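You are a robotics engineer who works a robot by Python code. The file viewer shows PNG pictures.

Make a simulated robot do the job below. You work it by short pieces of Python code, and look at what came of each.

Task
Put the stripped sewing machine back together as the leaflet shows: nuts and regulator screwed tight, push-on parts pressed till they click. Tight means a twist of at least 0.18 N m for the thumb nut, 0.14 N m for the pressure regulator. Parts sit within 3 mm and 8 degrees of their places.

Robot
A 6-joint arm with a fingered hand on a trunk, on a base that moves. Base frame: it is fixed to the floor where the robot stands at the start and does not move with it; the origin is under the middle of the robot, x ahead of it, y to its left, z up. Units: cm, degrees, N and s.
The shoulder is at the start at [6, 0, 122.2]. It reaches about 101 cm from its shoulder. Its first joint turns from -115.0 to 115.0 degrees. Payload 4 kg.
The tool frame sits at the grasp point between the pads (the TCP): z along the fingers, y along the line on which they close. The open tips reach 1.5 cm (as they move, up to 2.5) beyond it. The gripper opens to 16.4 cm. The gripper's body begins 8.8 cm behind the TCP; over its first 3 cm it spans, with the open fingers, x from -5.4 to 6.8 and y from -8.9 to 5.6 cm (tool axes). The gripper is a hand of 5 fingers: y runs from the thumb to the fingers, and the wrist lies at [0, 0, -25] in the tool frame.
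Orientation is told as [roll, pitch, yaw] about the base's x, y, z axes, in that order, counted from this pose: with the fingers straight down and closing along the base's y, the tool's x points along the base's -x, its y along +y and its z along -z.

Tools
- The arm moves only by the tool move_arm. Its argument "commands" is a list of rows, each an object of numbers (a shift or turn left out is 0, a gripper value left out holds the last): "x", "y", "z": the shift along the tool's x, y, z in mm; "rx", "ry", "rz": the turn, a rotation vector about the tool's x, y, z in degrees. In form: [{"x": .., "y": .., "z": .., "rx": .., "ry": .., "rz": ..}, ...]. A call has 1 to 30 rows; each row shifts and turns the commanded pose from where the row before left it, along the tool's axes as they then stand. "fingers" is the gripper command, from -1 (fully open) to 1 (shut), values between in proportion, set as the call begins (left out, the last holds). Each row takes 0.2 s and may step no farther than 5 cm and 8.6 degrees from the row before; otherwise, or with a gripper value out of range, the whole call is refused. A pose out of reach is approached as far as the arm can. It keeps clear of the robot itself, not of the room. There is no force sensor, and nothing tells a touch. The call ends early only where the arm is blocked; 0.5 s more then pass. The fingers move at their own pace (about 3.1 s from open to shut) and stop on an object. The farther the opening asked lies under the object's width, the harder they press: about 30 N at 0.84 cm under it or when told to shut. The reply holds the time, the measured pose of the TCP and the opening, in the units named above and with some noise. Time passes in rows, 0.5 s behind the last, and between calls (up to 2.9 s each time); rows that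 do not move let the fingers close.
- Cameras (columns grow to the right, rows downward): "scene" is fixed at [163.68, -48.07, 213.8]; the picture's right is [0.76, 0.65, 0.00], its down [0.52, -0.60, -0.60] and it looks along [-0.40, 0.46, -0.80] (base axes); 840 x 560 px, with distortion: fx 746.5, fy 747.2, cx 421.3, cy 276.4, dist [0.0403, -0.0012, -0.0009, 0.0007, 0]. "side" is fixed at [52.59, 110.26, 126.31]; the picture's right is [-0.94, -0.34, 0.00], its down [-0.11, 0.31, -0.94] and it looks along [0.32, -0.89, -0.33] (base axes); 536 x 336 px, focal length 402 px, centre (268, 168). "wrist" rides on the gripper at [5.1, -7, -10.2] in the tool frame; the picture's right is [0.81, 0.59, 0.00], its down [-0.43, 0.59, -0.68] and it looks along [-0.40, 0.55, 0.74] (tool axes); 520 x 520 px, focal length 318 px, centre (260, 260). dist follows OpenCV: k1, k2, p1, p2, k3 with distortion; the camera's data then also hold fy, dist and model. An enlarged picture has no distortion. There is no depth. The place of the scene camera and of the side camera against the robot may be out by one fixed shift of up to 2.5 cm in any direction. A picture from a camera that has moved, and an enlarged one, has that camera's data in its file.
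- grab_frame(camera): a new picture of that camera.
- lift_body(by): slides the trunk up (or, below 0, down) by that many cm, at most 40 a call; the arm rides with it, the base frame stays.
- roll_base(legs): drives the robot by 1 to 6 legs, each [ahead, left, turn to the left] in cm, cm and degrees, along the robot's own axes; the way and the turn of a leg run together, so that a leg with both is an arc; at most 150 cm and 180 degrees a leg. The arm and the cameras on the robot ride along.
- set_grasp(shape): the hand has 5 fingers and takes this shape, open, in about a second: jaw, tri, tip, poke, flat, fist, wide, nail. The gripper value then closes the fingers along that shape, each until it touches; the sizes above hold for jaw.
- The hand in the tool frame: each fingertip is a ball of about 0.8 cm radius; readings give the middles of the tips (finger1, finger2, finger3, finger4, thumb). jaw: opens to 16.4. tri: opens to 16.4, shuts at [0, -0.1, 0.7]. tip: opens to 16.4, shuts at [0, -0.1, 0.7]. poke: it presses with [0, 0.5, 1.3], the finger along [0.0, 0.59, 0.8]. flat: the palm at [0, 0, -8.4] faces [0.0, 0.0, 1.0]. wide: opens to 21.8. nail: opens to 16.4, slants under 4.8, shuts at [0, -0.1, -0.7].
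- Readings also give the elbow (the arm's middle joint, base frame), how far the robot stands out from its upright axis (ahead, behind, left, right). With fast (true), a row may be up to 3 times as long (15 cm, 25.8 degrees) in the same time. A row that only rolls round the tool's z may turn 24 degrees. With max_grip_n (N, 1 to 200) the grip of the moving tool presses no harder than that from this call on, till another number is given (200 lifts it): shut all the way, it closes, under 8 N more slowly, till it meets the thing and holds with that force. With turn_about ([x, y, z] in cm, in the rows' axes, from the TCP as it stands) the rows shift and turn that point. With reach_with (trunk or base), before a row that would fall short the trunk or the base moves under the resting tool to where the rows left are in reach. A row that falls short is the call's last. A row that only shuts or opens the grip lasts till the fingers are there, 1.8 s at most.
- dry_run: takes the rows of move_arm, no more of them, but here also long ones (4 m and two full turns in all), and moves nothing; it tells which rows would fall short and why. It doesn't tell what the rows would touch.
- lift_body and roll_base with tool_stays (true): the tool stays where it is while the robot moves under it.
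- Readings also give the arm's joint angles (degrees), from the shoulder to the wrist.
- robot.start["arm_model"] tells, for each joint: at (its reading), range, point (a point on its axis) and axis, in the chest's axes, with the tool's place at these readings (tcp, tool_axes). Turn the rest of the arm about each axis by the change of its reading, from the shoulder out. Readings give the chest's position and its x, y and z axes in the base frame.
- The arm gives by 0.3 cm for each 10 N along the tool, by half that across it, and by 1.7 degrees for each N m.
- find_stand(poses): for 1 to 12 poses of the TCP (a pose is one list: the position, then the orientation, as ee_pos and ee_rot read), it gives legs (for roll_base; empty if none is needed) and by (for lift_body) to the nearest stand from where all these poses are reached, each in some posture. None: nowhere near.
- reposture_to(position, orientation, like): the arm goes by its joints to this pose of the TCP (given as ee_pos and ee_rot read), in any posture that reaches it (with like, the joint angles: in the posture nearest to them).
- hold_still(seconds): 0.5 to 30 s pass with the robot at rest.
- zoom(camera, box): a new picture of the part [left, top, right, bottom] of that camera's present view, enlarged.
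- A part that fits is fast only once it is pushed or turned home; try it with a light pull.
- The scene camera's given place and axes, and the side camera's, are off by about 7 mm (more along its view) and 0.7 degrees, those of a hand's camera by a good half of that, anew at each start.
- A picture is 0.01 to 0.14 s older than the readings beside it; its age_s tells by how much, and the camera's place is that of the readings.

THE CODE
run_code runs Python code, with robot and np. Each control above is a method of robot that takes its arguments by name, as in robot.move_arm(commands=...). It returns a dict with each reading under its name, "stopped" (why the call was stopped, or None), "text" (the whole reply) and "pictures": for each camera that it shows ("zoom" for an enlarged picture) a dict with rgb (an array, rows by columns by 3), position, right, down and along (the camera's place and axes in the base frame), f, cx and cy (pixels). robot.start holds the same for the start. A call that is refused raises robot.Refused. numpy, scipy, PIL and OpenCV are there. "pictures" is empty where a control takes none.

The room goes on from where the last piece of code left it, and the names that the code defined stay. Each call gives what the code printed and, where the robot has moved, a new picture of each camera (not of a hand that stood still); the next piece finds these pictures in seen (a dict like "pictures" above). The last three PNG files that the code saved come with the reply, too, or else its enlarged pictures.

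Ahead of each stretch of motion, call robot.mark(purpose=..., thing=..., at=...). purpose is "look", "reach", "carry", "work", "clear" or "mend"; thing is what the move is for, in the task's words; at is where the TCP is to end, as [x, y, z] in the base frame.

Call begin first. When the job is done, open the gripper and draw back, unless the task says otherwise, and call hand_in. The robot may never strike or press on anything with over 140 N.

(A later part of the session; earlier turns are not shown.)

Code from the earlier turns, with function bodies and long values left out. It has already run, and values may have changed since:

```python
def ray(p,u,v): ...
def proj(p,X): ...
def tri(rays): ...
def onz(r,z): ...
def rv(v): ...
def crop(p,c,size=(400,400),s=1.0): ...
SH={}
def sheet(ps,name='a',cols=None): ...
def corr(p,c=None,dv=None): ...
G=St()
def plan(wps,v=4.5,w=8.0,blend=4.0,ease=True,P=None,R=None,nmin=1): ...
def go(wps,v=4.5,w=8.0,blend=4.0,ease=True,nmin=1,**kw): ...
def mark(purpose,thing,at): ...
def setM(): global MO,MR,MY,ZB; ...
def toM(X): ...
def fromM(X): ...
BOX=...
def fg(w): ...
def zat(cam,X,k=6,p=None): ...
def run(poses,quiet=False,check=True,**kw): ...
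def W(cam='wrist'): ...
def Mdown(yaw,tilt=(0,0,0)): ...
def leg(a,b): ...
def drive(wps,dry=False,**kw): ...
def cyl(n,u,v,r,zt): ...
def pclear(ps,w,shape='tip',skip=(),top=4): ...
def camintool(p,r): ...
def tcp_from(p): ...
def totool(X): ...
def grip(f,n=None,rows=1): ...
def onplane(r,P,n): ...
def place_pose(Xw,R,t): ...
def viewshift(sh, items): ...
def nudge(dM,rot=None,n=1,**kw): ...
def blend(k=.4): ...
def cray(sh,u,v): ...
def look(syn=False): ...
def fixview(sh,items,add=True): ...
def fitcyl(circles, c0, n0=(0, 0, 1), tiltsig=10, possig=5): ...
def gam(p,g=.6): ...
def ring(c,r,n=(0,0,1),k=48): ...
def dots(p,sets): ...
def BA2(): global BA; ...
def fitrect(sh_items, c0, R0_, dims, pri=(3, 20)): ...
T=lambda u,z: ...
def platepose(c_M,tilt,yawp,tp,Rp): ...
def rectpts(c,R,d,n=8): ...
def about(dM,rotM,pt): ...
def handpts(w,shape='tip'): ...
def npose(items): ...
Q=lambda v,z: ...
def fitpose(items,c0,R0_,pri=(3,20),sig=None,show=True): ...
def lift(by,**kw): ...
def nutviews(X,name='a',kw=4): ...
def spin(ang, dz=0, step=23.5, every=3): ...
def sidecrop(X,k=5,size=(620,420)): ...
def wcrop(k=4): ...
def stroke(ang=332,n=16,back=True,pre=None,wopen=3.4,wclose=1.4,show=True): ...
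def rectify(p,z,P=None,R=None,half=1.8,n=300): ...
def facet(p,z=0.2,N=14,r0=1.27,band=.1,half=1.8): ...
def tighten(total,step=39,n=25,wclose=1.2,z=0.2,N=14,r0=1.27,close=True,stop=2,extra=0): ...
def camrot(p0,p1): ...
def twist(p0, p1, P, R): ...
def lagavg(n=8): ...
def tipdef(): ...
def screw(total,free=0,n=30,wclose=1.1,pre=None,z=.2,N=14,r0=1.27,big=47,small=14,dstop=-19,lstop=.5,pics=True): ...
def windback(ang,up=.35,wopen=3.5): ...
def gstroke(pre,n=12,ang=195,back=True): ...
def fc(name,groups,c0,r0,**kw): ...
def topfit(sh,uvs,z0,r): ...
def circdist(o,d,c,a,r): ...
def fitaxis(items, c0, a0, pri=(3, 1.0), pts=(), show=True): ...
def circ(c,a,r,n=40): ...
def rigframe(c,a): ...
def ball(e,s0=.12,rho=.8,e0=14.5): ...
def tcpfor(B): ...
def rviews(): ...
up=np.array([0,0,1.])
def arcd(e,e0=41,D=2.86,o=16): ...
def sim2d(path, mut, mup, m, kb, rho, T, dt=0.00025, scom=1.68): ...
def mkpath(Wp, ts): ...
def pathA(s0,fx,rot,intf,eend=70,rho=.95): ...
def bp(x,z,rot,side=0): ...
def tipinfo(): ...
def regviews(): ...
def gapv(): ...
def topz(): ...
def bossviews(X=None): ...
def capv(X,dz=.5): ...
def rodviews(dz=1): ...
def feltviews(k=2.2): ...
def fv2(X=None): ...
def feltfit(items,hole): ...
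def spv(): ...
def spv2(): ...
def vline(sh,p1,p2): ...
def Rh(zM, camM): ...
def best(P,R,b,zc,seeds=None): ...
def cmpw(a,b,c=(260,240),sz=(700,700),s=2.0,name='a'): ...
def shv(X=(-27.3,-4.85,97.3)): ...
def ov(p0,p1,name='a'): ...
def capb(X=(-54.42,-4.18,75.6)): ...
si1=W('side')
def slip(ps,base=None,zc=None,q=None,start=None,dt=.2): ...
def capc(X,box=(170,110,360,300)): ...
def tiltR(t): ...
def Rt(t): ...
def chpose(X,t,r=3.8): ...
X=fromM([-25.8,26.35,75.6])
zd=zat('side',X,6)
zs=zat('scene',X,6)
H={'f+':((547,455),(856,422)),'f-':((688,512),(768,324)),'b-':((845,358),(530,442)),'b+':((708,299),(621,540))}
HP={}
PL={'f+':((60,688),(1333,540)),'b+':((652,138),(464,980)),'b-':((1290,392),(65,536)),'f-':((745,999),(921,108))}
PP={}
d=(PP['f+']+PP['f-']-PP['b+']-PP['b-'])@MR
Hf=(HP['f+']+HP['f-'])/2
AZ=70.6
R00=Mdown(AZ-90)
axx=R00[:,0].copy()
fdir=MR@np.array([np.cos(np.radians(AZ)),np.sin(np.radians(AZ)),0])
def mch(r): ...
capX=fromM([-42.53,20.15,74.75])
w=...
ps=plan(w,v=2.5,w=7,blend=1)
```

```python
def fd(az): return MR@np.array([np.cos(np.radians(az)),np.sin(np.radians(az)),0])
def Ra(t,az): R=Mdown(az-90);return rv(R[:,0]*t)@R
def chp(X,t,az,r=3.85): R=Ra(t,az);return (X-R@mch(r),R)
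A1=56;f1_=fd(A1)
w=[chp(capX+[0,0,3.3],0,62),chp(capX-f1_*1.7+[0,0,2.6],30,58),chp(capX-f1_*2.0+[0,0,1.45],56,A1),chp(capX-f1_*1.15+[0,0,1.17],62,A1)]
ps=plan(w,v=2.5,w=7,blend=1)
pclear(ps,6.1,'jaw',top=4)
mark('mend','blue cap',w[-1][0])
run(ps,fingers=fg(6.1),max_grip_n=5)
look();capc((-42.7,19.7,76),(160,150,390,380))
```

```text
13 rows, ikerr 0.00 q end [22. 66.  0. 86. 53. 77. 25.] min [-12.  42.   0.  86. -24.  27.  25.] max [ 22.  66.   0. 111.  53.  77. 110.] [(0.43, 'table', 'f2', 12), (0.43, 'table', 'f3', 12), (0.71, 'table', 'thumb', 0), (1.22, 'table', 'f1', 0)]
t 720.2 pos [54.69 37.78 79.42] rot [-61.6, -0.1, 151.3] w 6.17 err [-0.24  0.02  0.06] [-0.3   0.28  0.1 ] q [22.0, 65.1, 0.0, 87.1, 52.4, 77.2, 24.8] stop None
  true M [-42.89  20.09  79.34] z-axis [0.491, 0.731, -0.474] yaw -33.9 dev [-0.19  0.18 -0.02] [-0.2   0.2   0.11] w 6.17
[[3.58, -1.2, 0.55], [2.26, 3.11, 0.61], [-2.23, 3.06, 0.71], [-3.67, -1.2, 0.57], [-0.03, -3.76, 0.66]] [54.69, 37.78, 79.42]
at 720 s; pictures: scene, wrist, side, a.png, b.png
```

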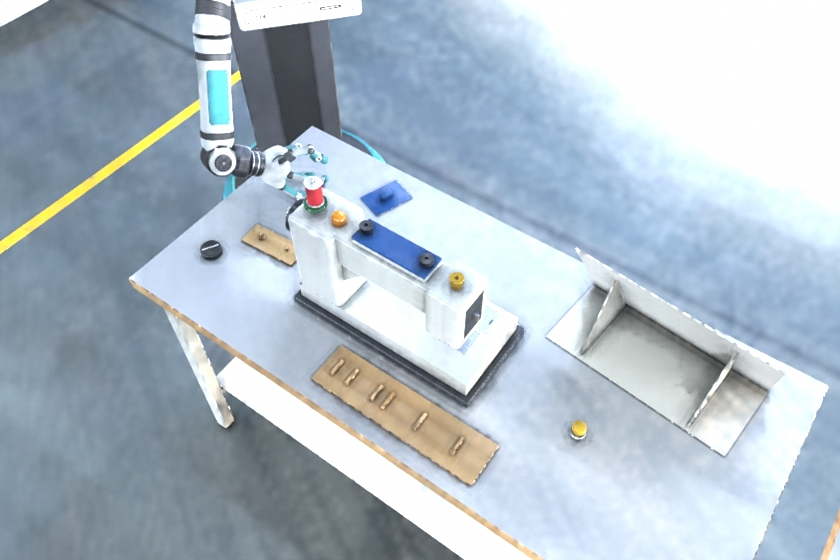

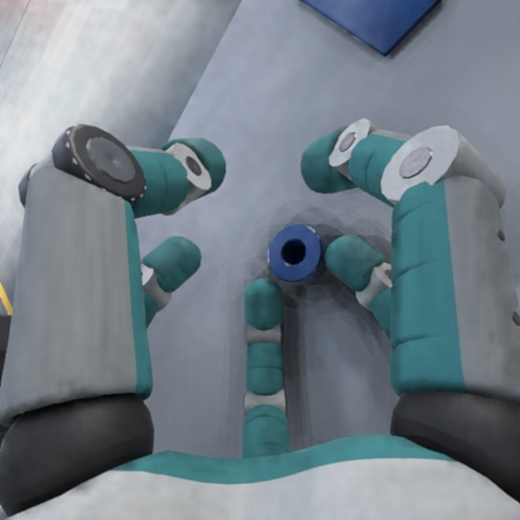

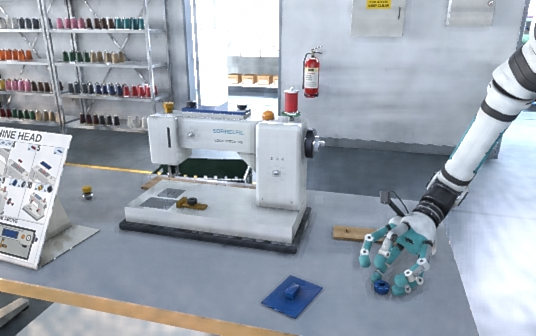

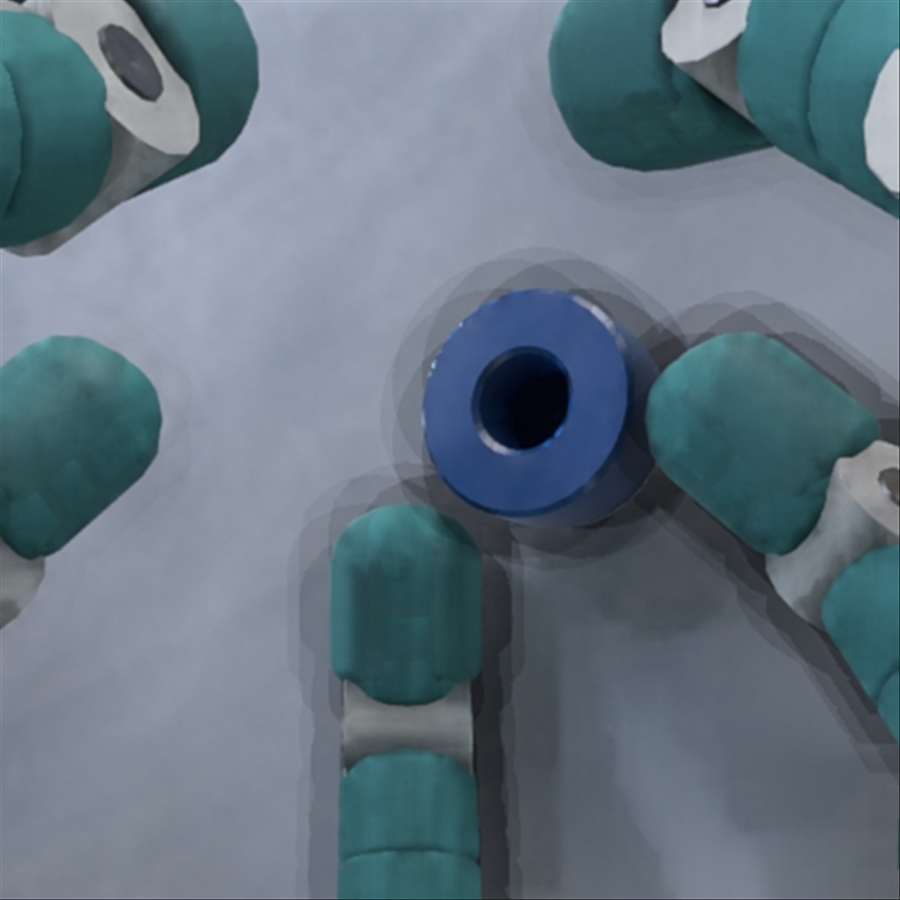

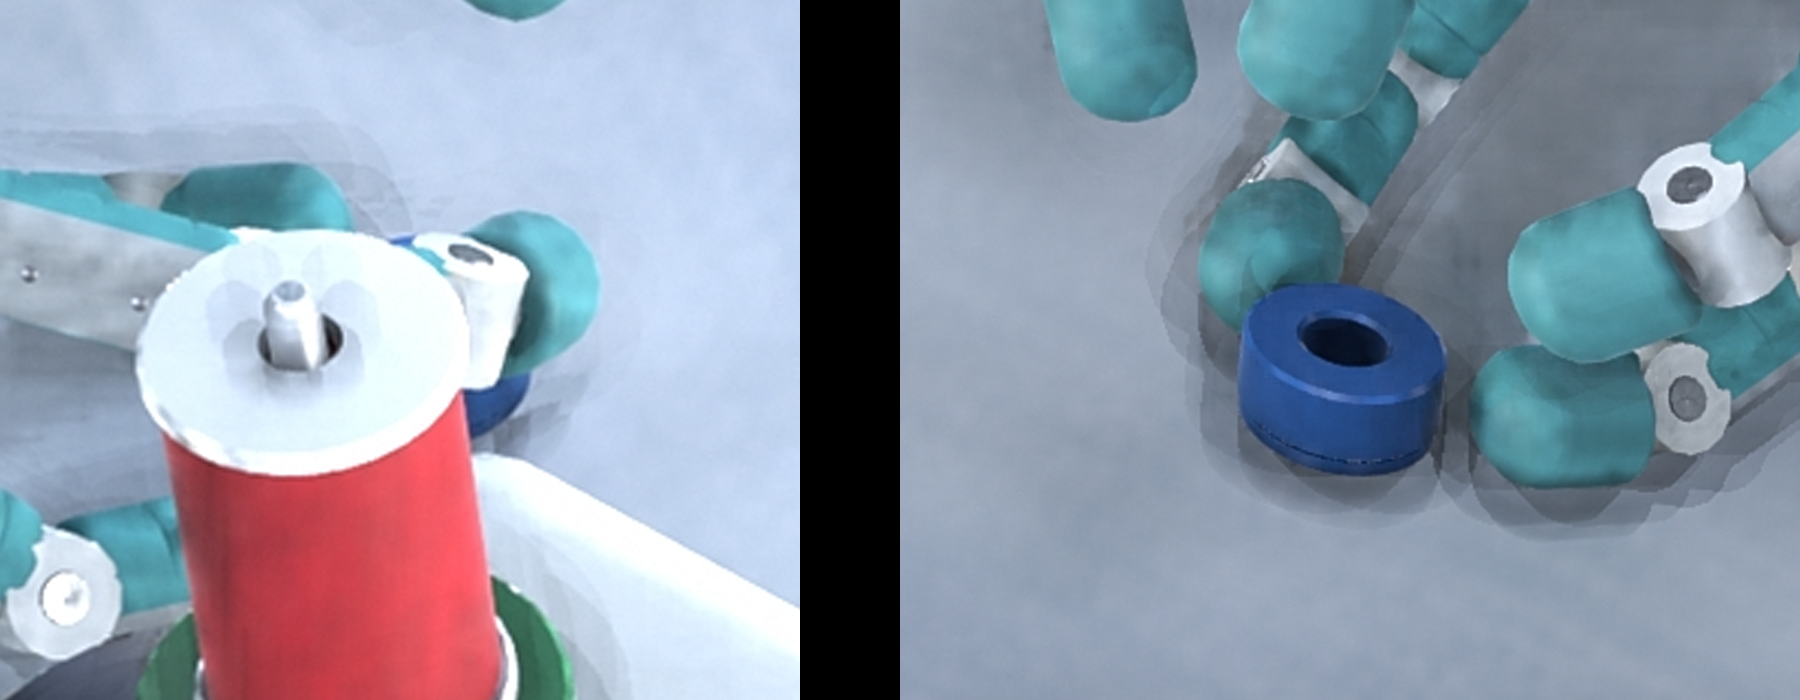

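```python
ax1=Ra(0,A1)[:,0]
go([(G.P+f1_*.45+ax1*.26,G.R)],ease=False,nmin=2,quiet=True)
grip(fg(4.7),5,rows=2)
look();capc((-42.7,19.7,76),(160,150,390,380));G.zref=SH['a'][0][0]
```

```text
w 4.74 [[2.97, -0.99, 0.58], [1.99, 2.69, 0.77], [-1.98, 2.75, 0.73], [-3.03, -1.0, 0.63], [-0.03, -3.11, 0.72]] None 722.5
  true M [-42.24  20.25  79.39] z-axis [0.491, 0.731, -0.474] yaw -33.9 dev [-0.02  0.12  0.03] [-0.19  0.21  0.1 ] w 4.74
[[2.97, -0.99, 0.58], [1.99, 2.69, 0.77], [-1.98, 2.75, 0.73], [-3.03, -1.0, 0.63], [-0.03, -3.11, 0.72]] [55.24, 38.12, 79.39]
at 723 s; pictures: scene, wrist, side, a.png, b.png
```

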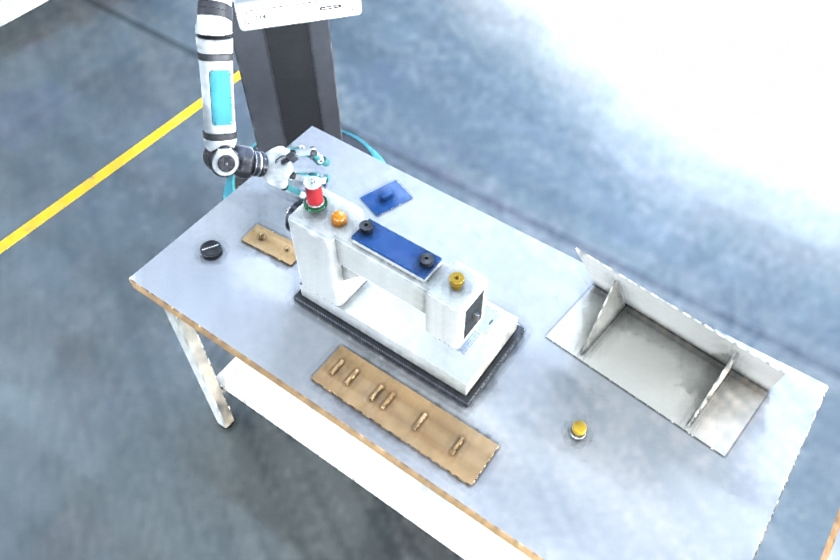

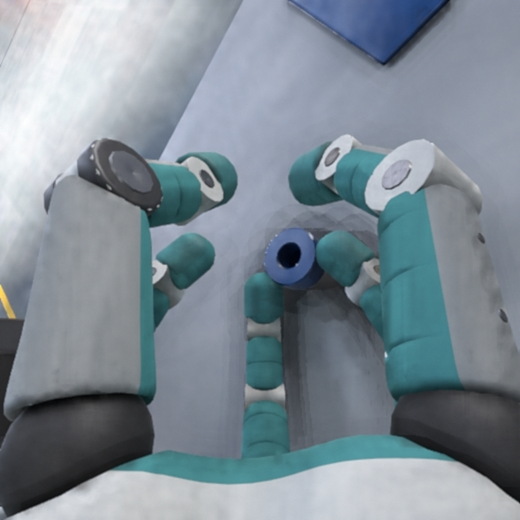

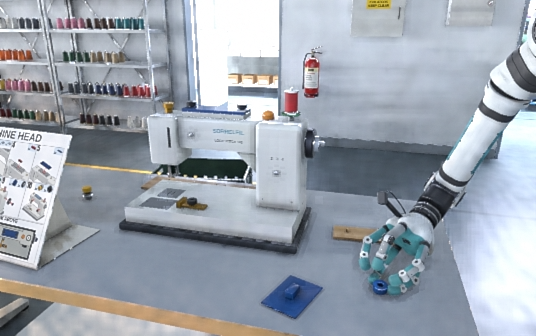

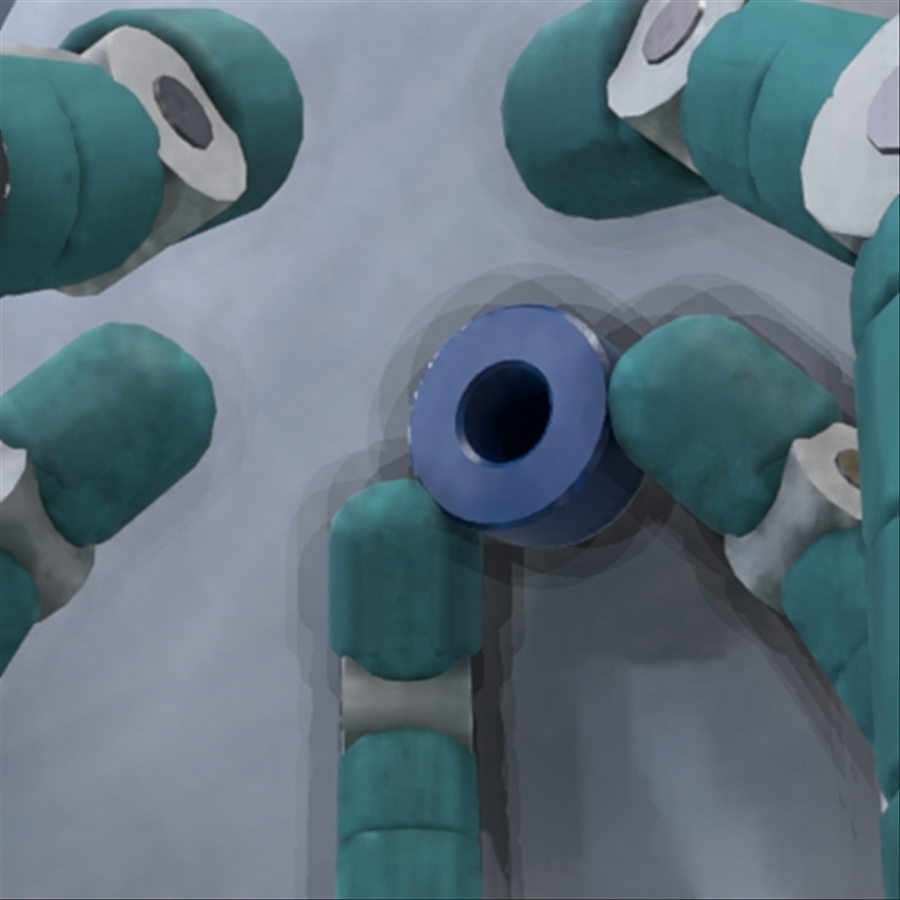

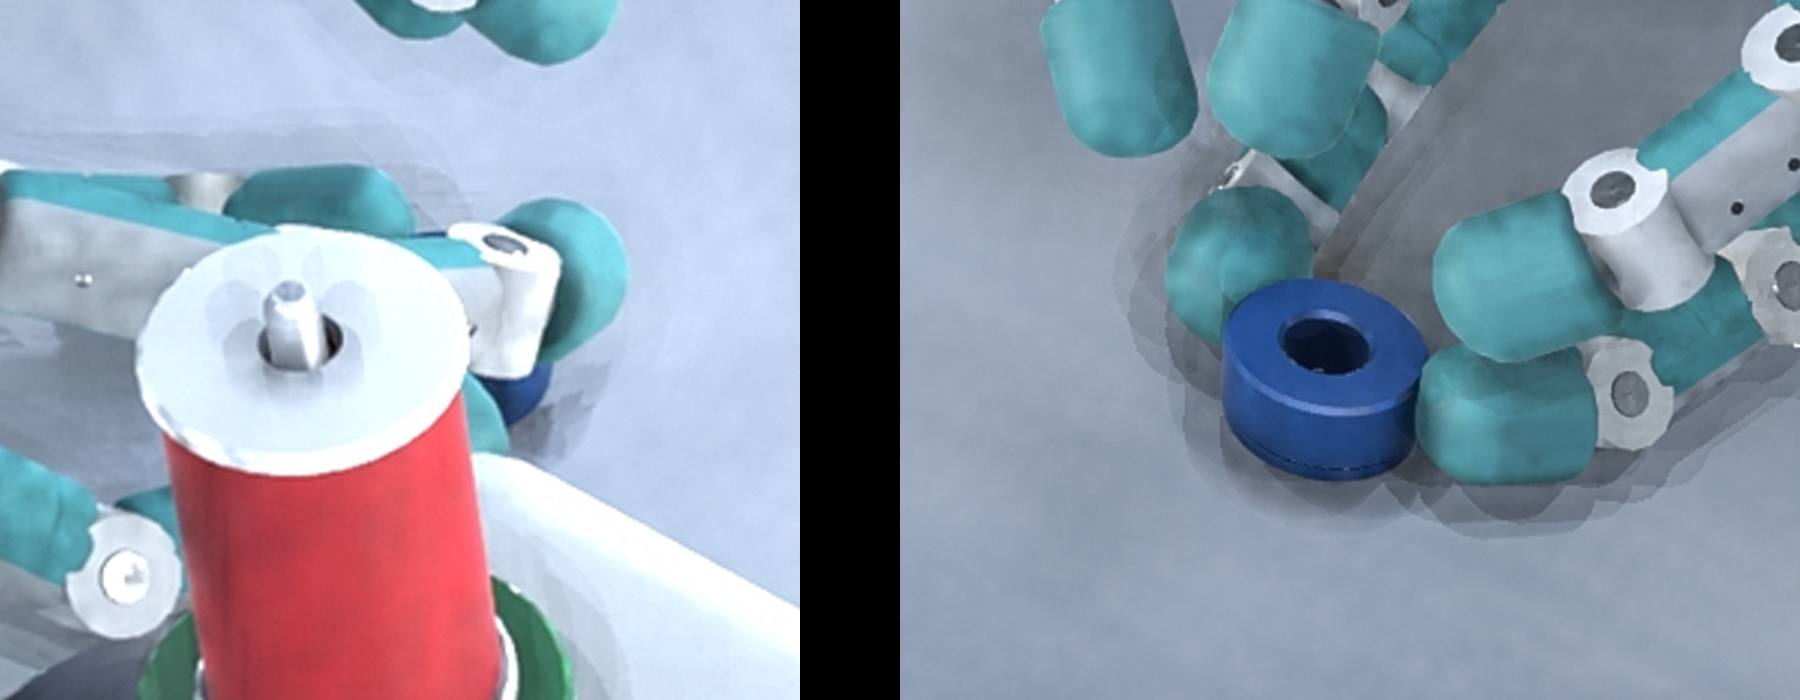

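```python
def capfit(items,c0,a0):
    c_,a_=fitaxis(items,c0,a0,pri=(3,1.))
    t=G.aR.T@(c_-a_*.85-G.aP);at=G.aR.T@a_;print('  tool centre',t,'bore dir',at,'bore angle in tool yz %.1f'%np.degrees(np.arctan2(-at[1],-at[2])));return c_,a_,t,at
it=[('a',[(528,305),(409,435),(495,532),(612,375),(432,360),(575,495),(450,515)],-.05,1.5),('a',[(540,548),(600,532),(640,485)],-1.3,1.48),
    ('b',[(1305,279),(1224,335),(1335,412),(1427,368),(1260,385),(1395,305)],-.05,1.5),('b',[(1250,435),(1300,465),(1345,469),(1390,458)],-1.1,1.5)]
c_,a_,tc,at=capfit(it,capX+[0,0,1.9],up)
BOX['plate_h']=([-27.0,24.6,74.7],[-24.5,27.95,76.7])
```

```text
axis c [-42.23  20.5   76.63] dir [-0.026, 0.086, 0.996] azim 106.8 elev 84.9 res 0.080
  tool centre [-0.06  3.1   1.85] bore dir [-0.07 -0.9  -0.42] bore angle in tool yz 65.0
at 723 s; pictures: none, as the robot has not moved
```

```python
Hface=fromM([-25.76,26.28,0])+fd(AZ)*1.55;Hface[2]=0
c0=G.P+G.R@tc;c1=Hface+fd(AZ)*2.0+[0,0,77.25]
cm=fromM([-35,28.5,77.2])
ps=[];N=46
for k in np.linspace(0,1,N+1)[1:]:
    t=62-77.5*min(1,k/.93);az=A1+(AZ-A1)*k;kk=k**1.25
    c=(1-kk)**2*c0+2*kk*(1-kk)*cm+kk**2*c1;c[2]=c0[2]+(c1[2]-c0[2])*min(1,k*2.2)
    R=Ra(t,az);ps.append((c-R@tc,R))
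pclear(ps,4.4,'jaw',top=5);print('slip',slip(ps)*.019,toM(ps[-1][0]))
mark('mend','blue cap',ps[-1][0])
run(ps,fingers=fg(4.3))
look();capc(toM(c1),(160,150,390,380));ov(G.zref,SH['a'][0][0],'c')
```

```text
46 rows, ikerr 0.00 q end [-29.  56.   0.  83. -22.  45. 114.] min [-29.  46.   0.  83. -23.  35.  25.] max [ 21.  64.   0. 102.  53.  75. 115.] [(0.87, 'plate_h', 'f2', 36), (1.03, 'table', 'f2', 0), (1.03, 'table', 'f3', 0), (1.05, 'table', 'thumb', 42), (1.15, 'fplate', 'f1', 42)]
slip [-0.09  0.03  0.09] [-23.36  32.89  78.21]
t 733.3 pos [72.87 52.51 78.23] rot [15.7, -0.3, 165.6] w 4.31 err [-0.13  0.06  0.02] [-0.12  0.34 -0.2 ] q [-29.0, 56.1, 0.0, 83.0, -21.8, 45.4, 114.1] stop None
  true M [-23.55  32.98  78.09] z-axis [-0.093, -0.25, -0.964] yaw -19.7 dev [-0.19  0.09 -0.12] [ 0.11  0.2  -0.27] w 4.31
[[2.79, -0.86, 0.68], [1.82, 2.36, 0.65], [-1.91, 2.49, 0.66], [-2.79, -0.94, 0.71], [-0.03, -2.91, 0.62]] [72.87, 52.51, 78.23]
at 733 s; pictures: scene, wrist, side, a.png, b.png, c.png
```

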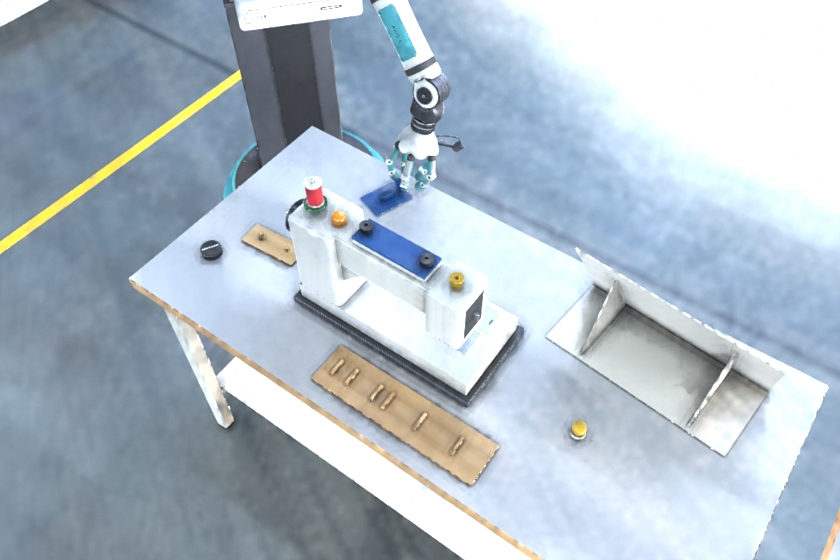

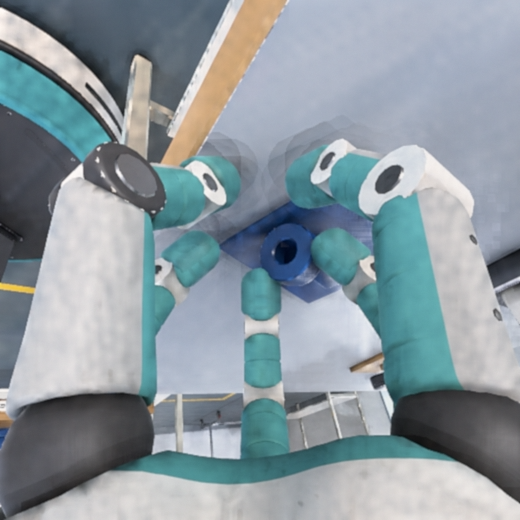

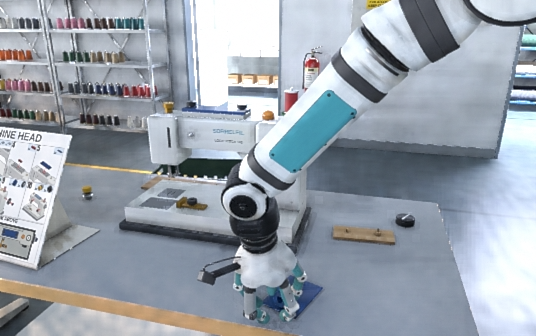

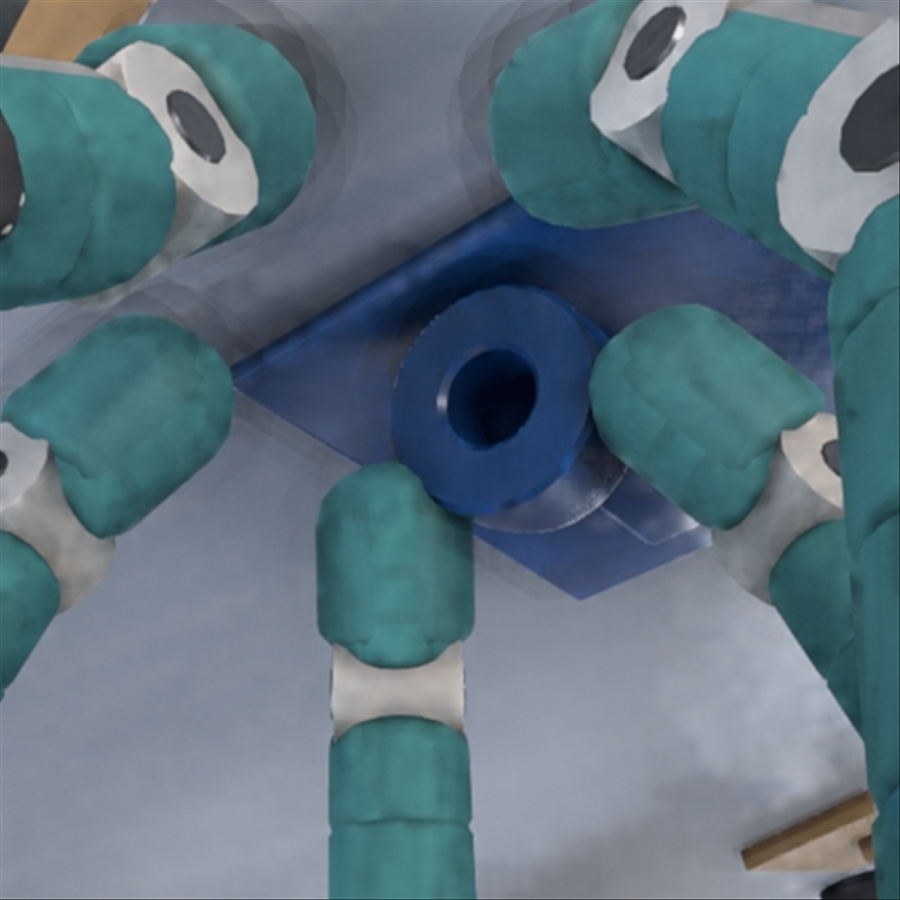

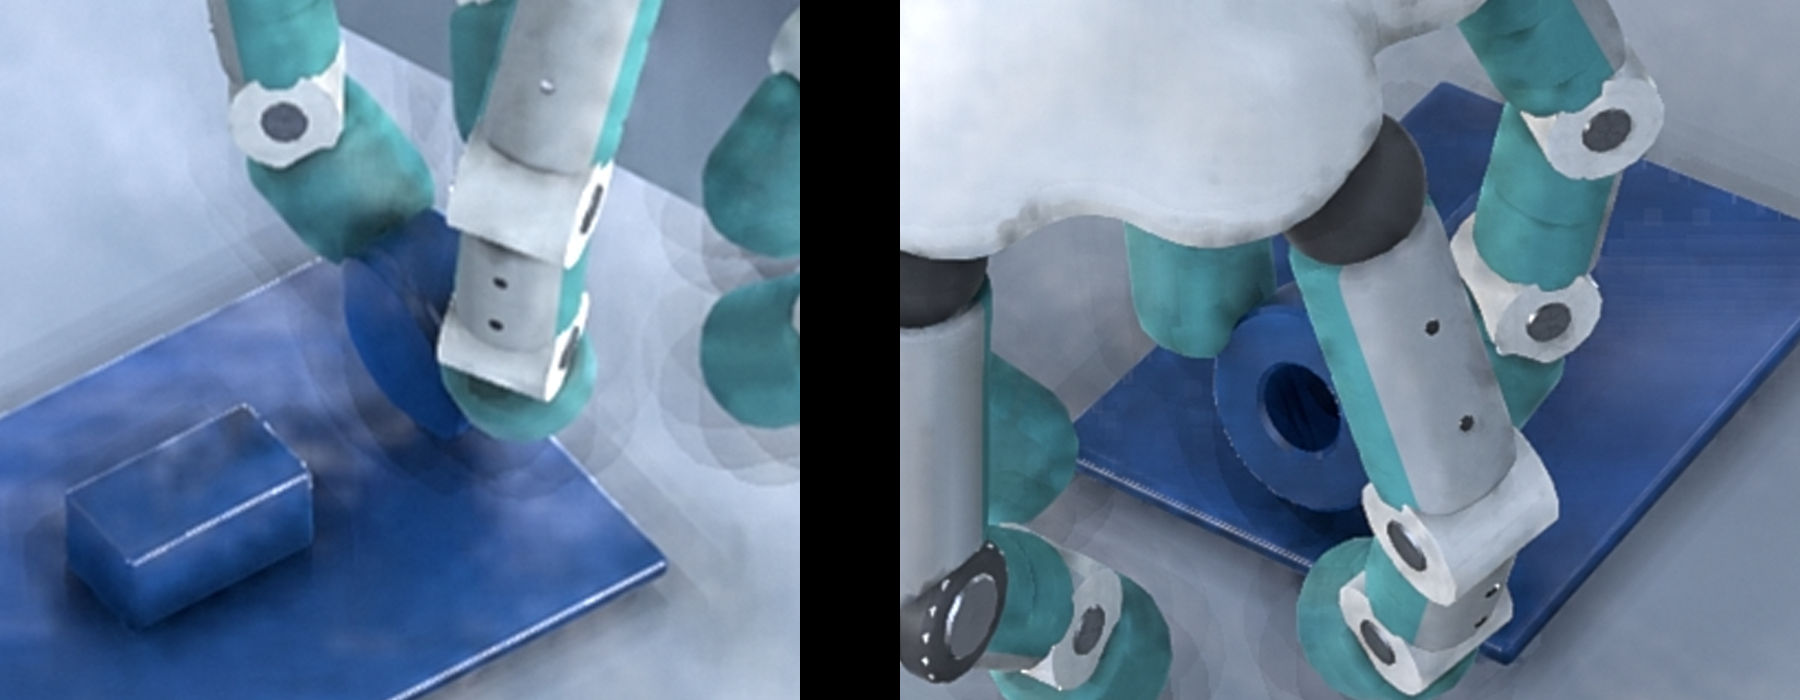

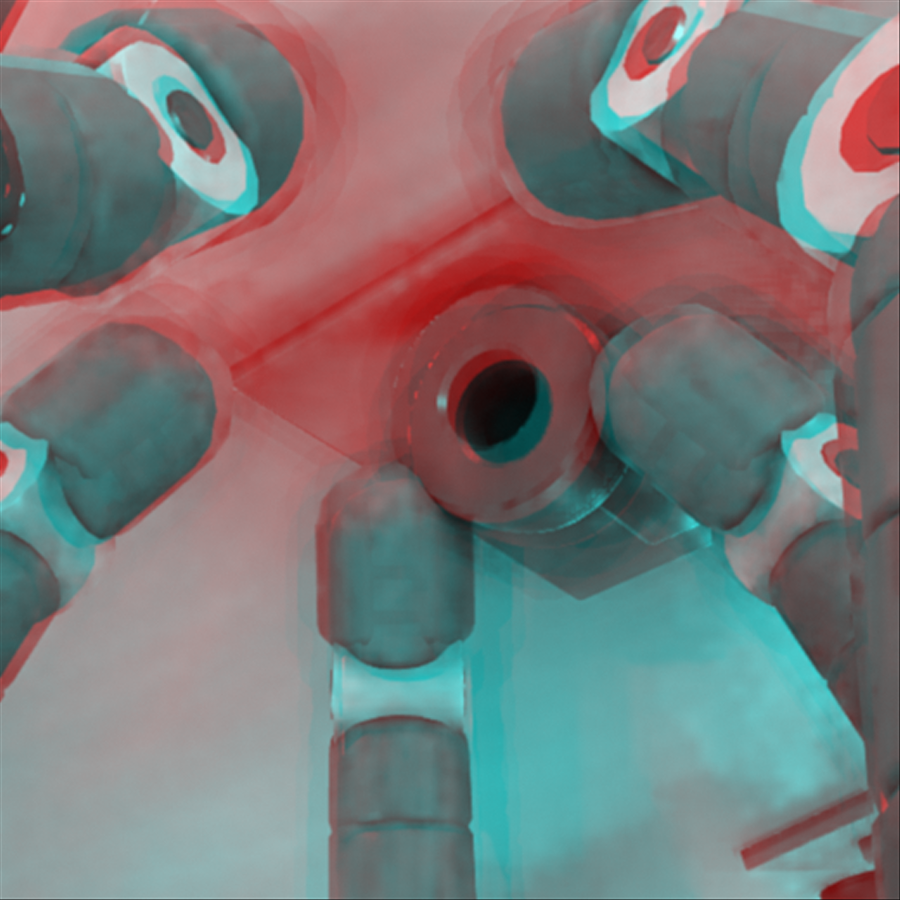

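```python
it=[('a',[(510,286),(392,420),(480,514),(415,340),(560,480),(430,492),(575,312)],-.05,1.5),('a',[(530,532),(585,517),(622,475)],-1.3,1.48),
    ('b',[(1275,306),(1215,370),(1250,465),(1335,511),(1232,325)],-.05,1.5),('b',[(344,275),(356,345),(400,405),(448,438)],-1.36,1.46)]
c_,a_,tc,at=capfit(it,c1+fd(AZ)*.85,G.R@at)
cc=c_-a_*.85;d=cc-Hface;print('ahead of face %.2f lateral %.2f z %.2f'%(d@fd(AZ),d@axx,cc[2]))
```

```text
axis c [-24.28  30.99  77.24] dir [0.246, 0.954, 0.169] azim 75.5 elev 9.7 res 0.072
  tool centre [0.07 2.58 1.74] bore dir [-0.09 -0.9  -0.42] bore angle in tool yz 64.8
ahead of face 2.55 lateral -0.09 z 77.10
at 733 s; pictures: none, as the robot has not moved
```

```python
go([(G.P-fd(AZ)*1.1+axx*.08+[0,0,-.38],G.R)],ease=False,nmin=3,quiet=True)
look();capc(toM(c1),(160,150,390,380))
```

```text
true M [-23.76  32.    77.71] z-axis [-0.092, -0.252, -0.963] yaw -19.1 dev [-0.11  0.17 -0.11] [0.04 0.27 0.27] w 4.31
[[2.79, -0.86, 0.68], [1.82, 2.36, 0.65], [-1.91, 2.49, 0.66], [-2.79, -0.94, 0.71], [-0.03, -2.91, 0.62]] [72.67, 51.49, 77.89]
at 734 s; pictures: scene, wrist, side, a.png, b.png
```

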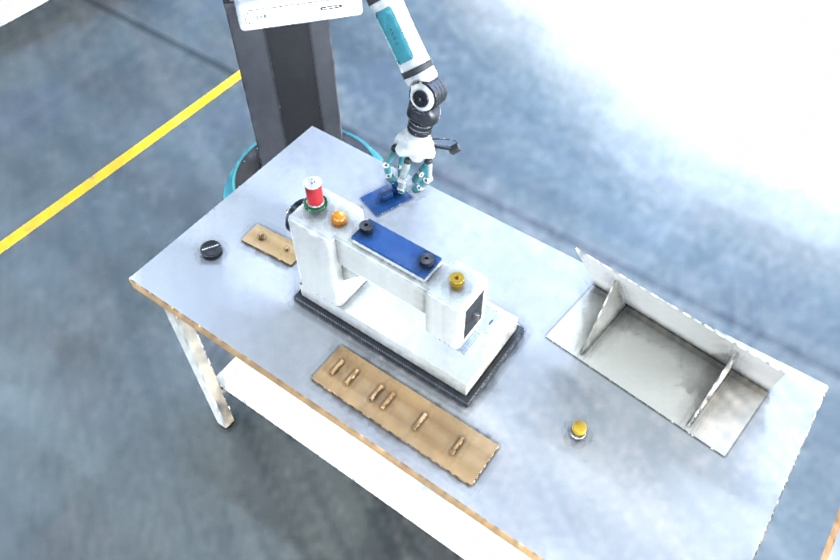

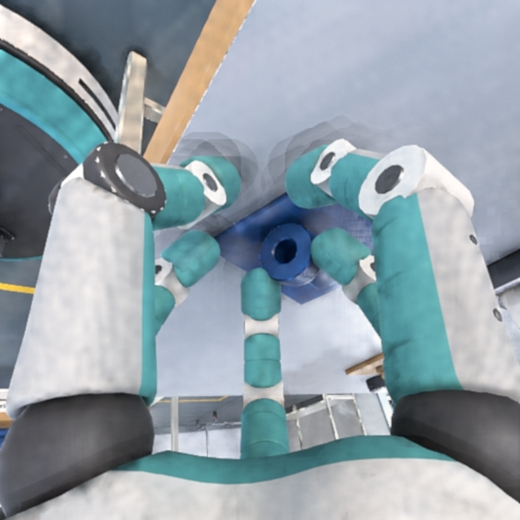

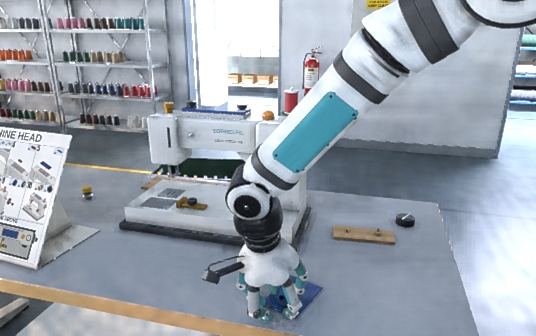

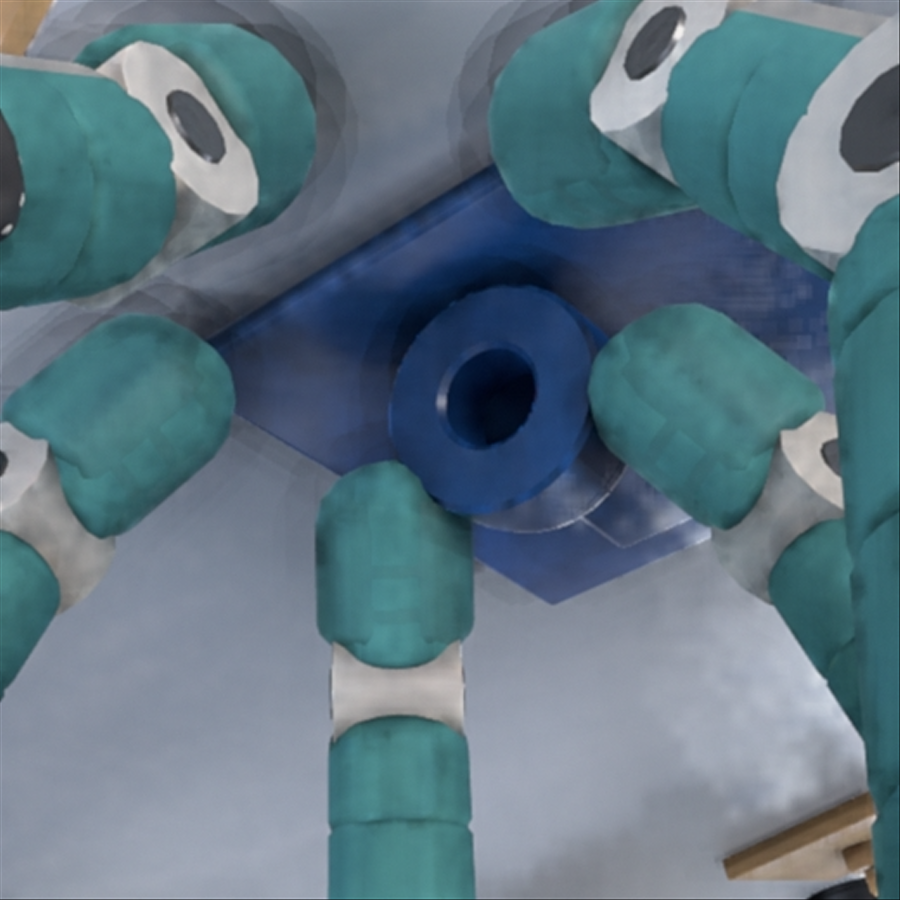

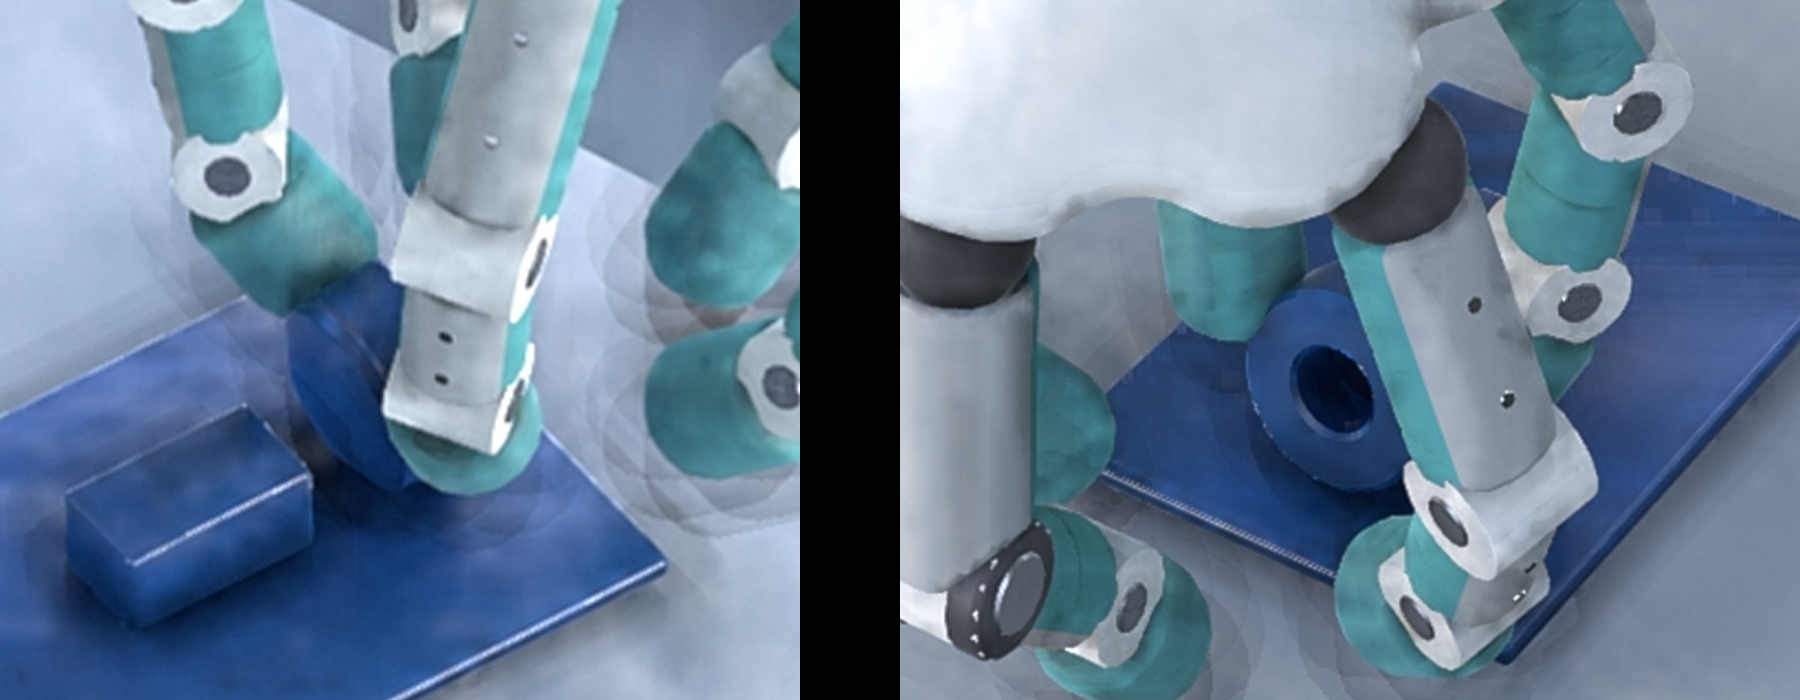

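```python
grip(fg(6.1),rows=2)
look();capc(toM(c1),(160,150,390,380))
```

```text
w 6.04 [[3.79, -1.21, 0.73], [1.63, 3.29, 0.57], [-1.97, 3.09, 0.6], [-3.65, -1.28, 0.67], [0.05, -3.79, 0.62]] None 735.7
  true M [-23.77  32.01  77.71] z-axis [-0.092, -0.252, -0.963] yaw -19.1 dev [-0.11  0.18 -0.12] [0.03 0.28 0.26] w 6.04
[[3.79, -1.21, 0.73], [1.63, 3.29, 0.57], [-1.97, 3.09, 0.6], [-3.65, -1.28, 0.67], [0.05, -3.79, 0.62]] [72.66, 51.5, 77.89]
at 736 s; pictures: scene, wrist, side, a.png, b.png
```

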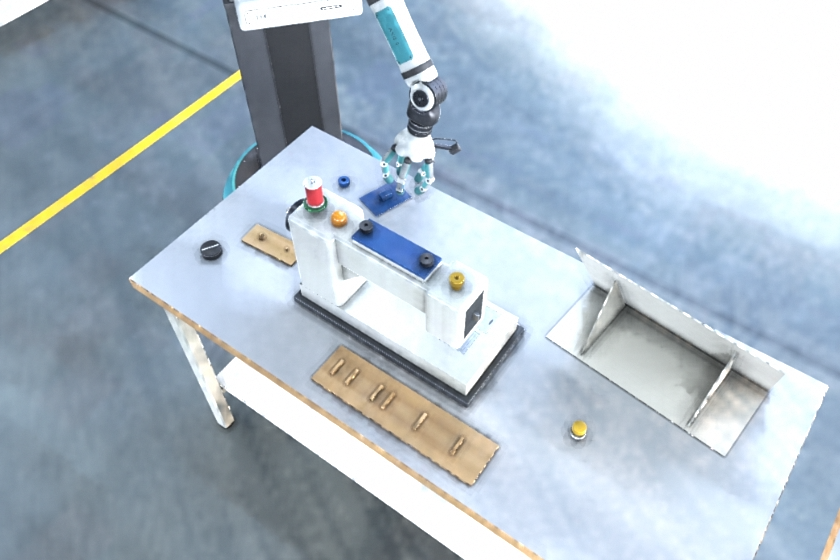

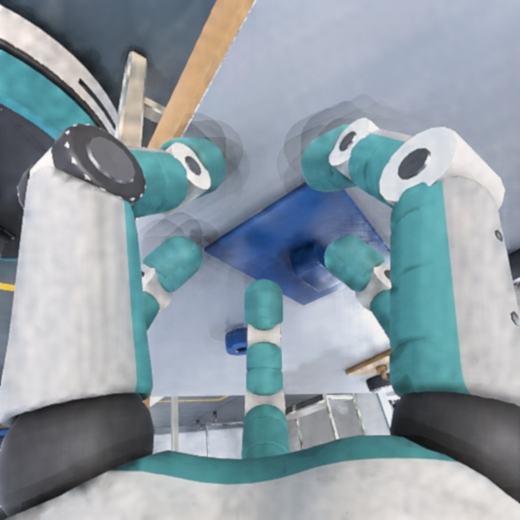

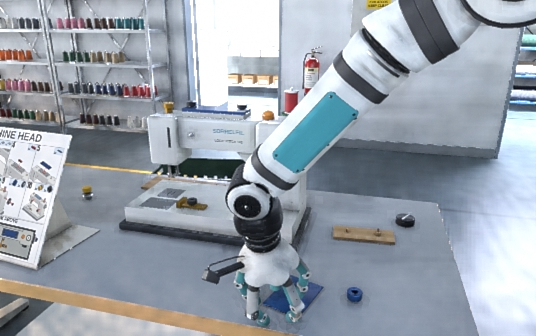

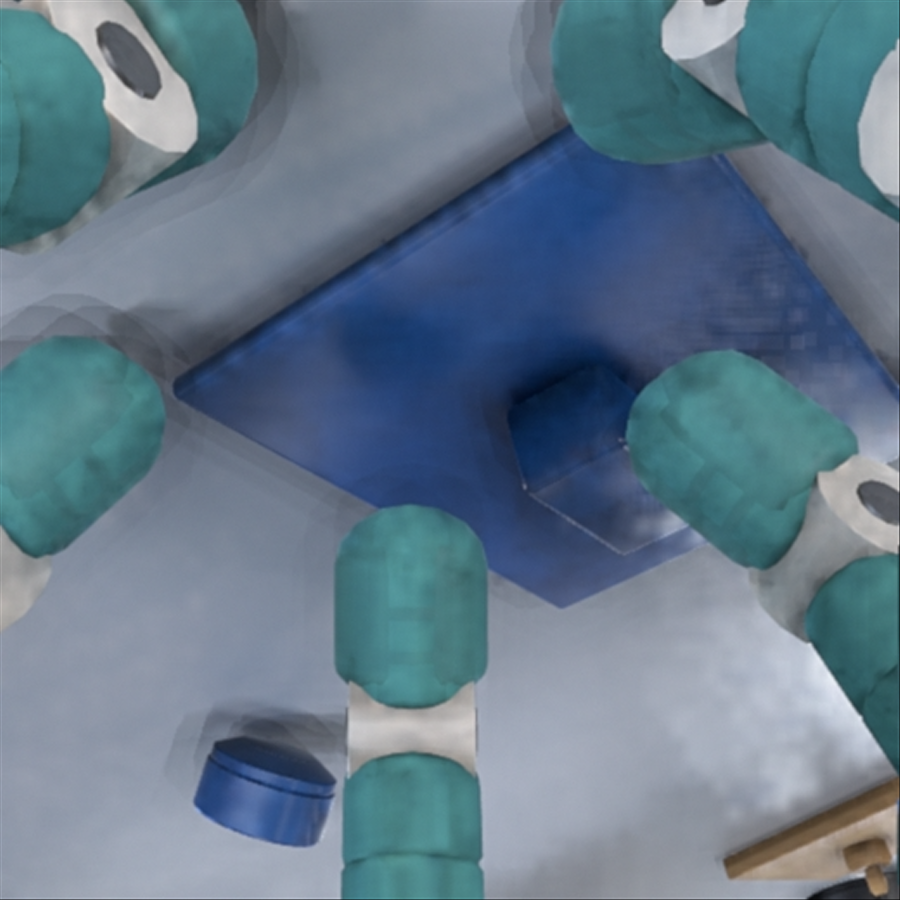

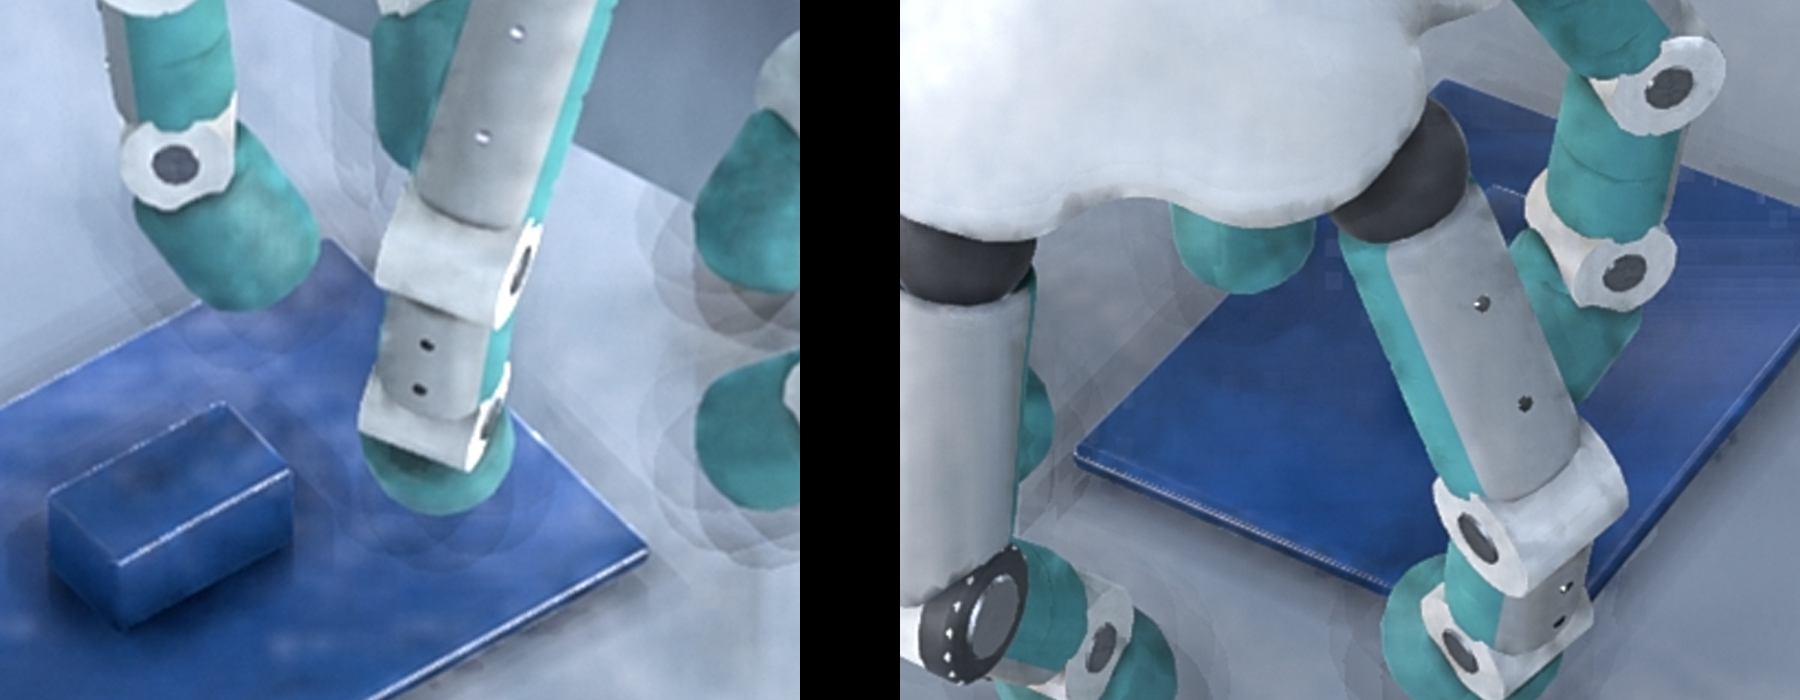

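```python
X=onz(ray(corr(si1),355,294),76.2);print(toM(X))
zd=zat('side',X,6);zs=zat('scene',X,6)
Xb=fromM([-38.5,-1,75.5]);bd=zat('side',Xb,6);bs=zat('scene',Xb,6)
sheet([crop(zs,proj(corr(zs),X),(700,600),4),crop(zd,proj(corr(zd),X),(700,600),4)],'a',2)
sheet([crop(bd,proj(corr(bd),Xb),(1800,700),4)],'b');sheet([crop(bs,proj(corr(bs),Xb),(1600,1100),4)],'c')
print(robot.hold_still.__doc__ if False else '',W('wrist')['rgb'].shape)
```

```text
[-37.58  24.29  76.2 ]
 (520, 520, 3)
at 736 s; pictures: a.png, b.png, c.png
```

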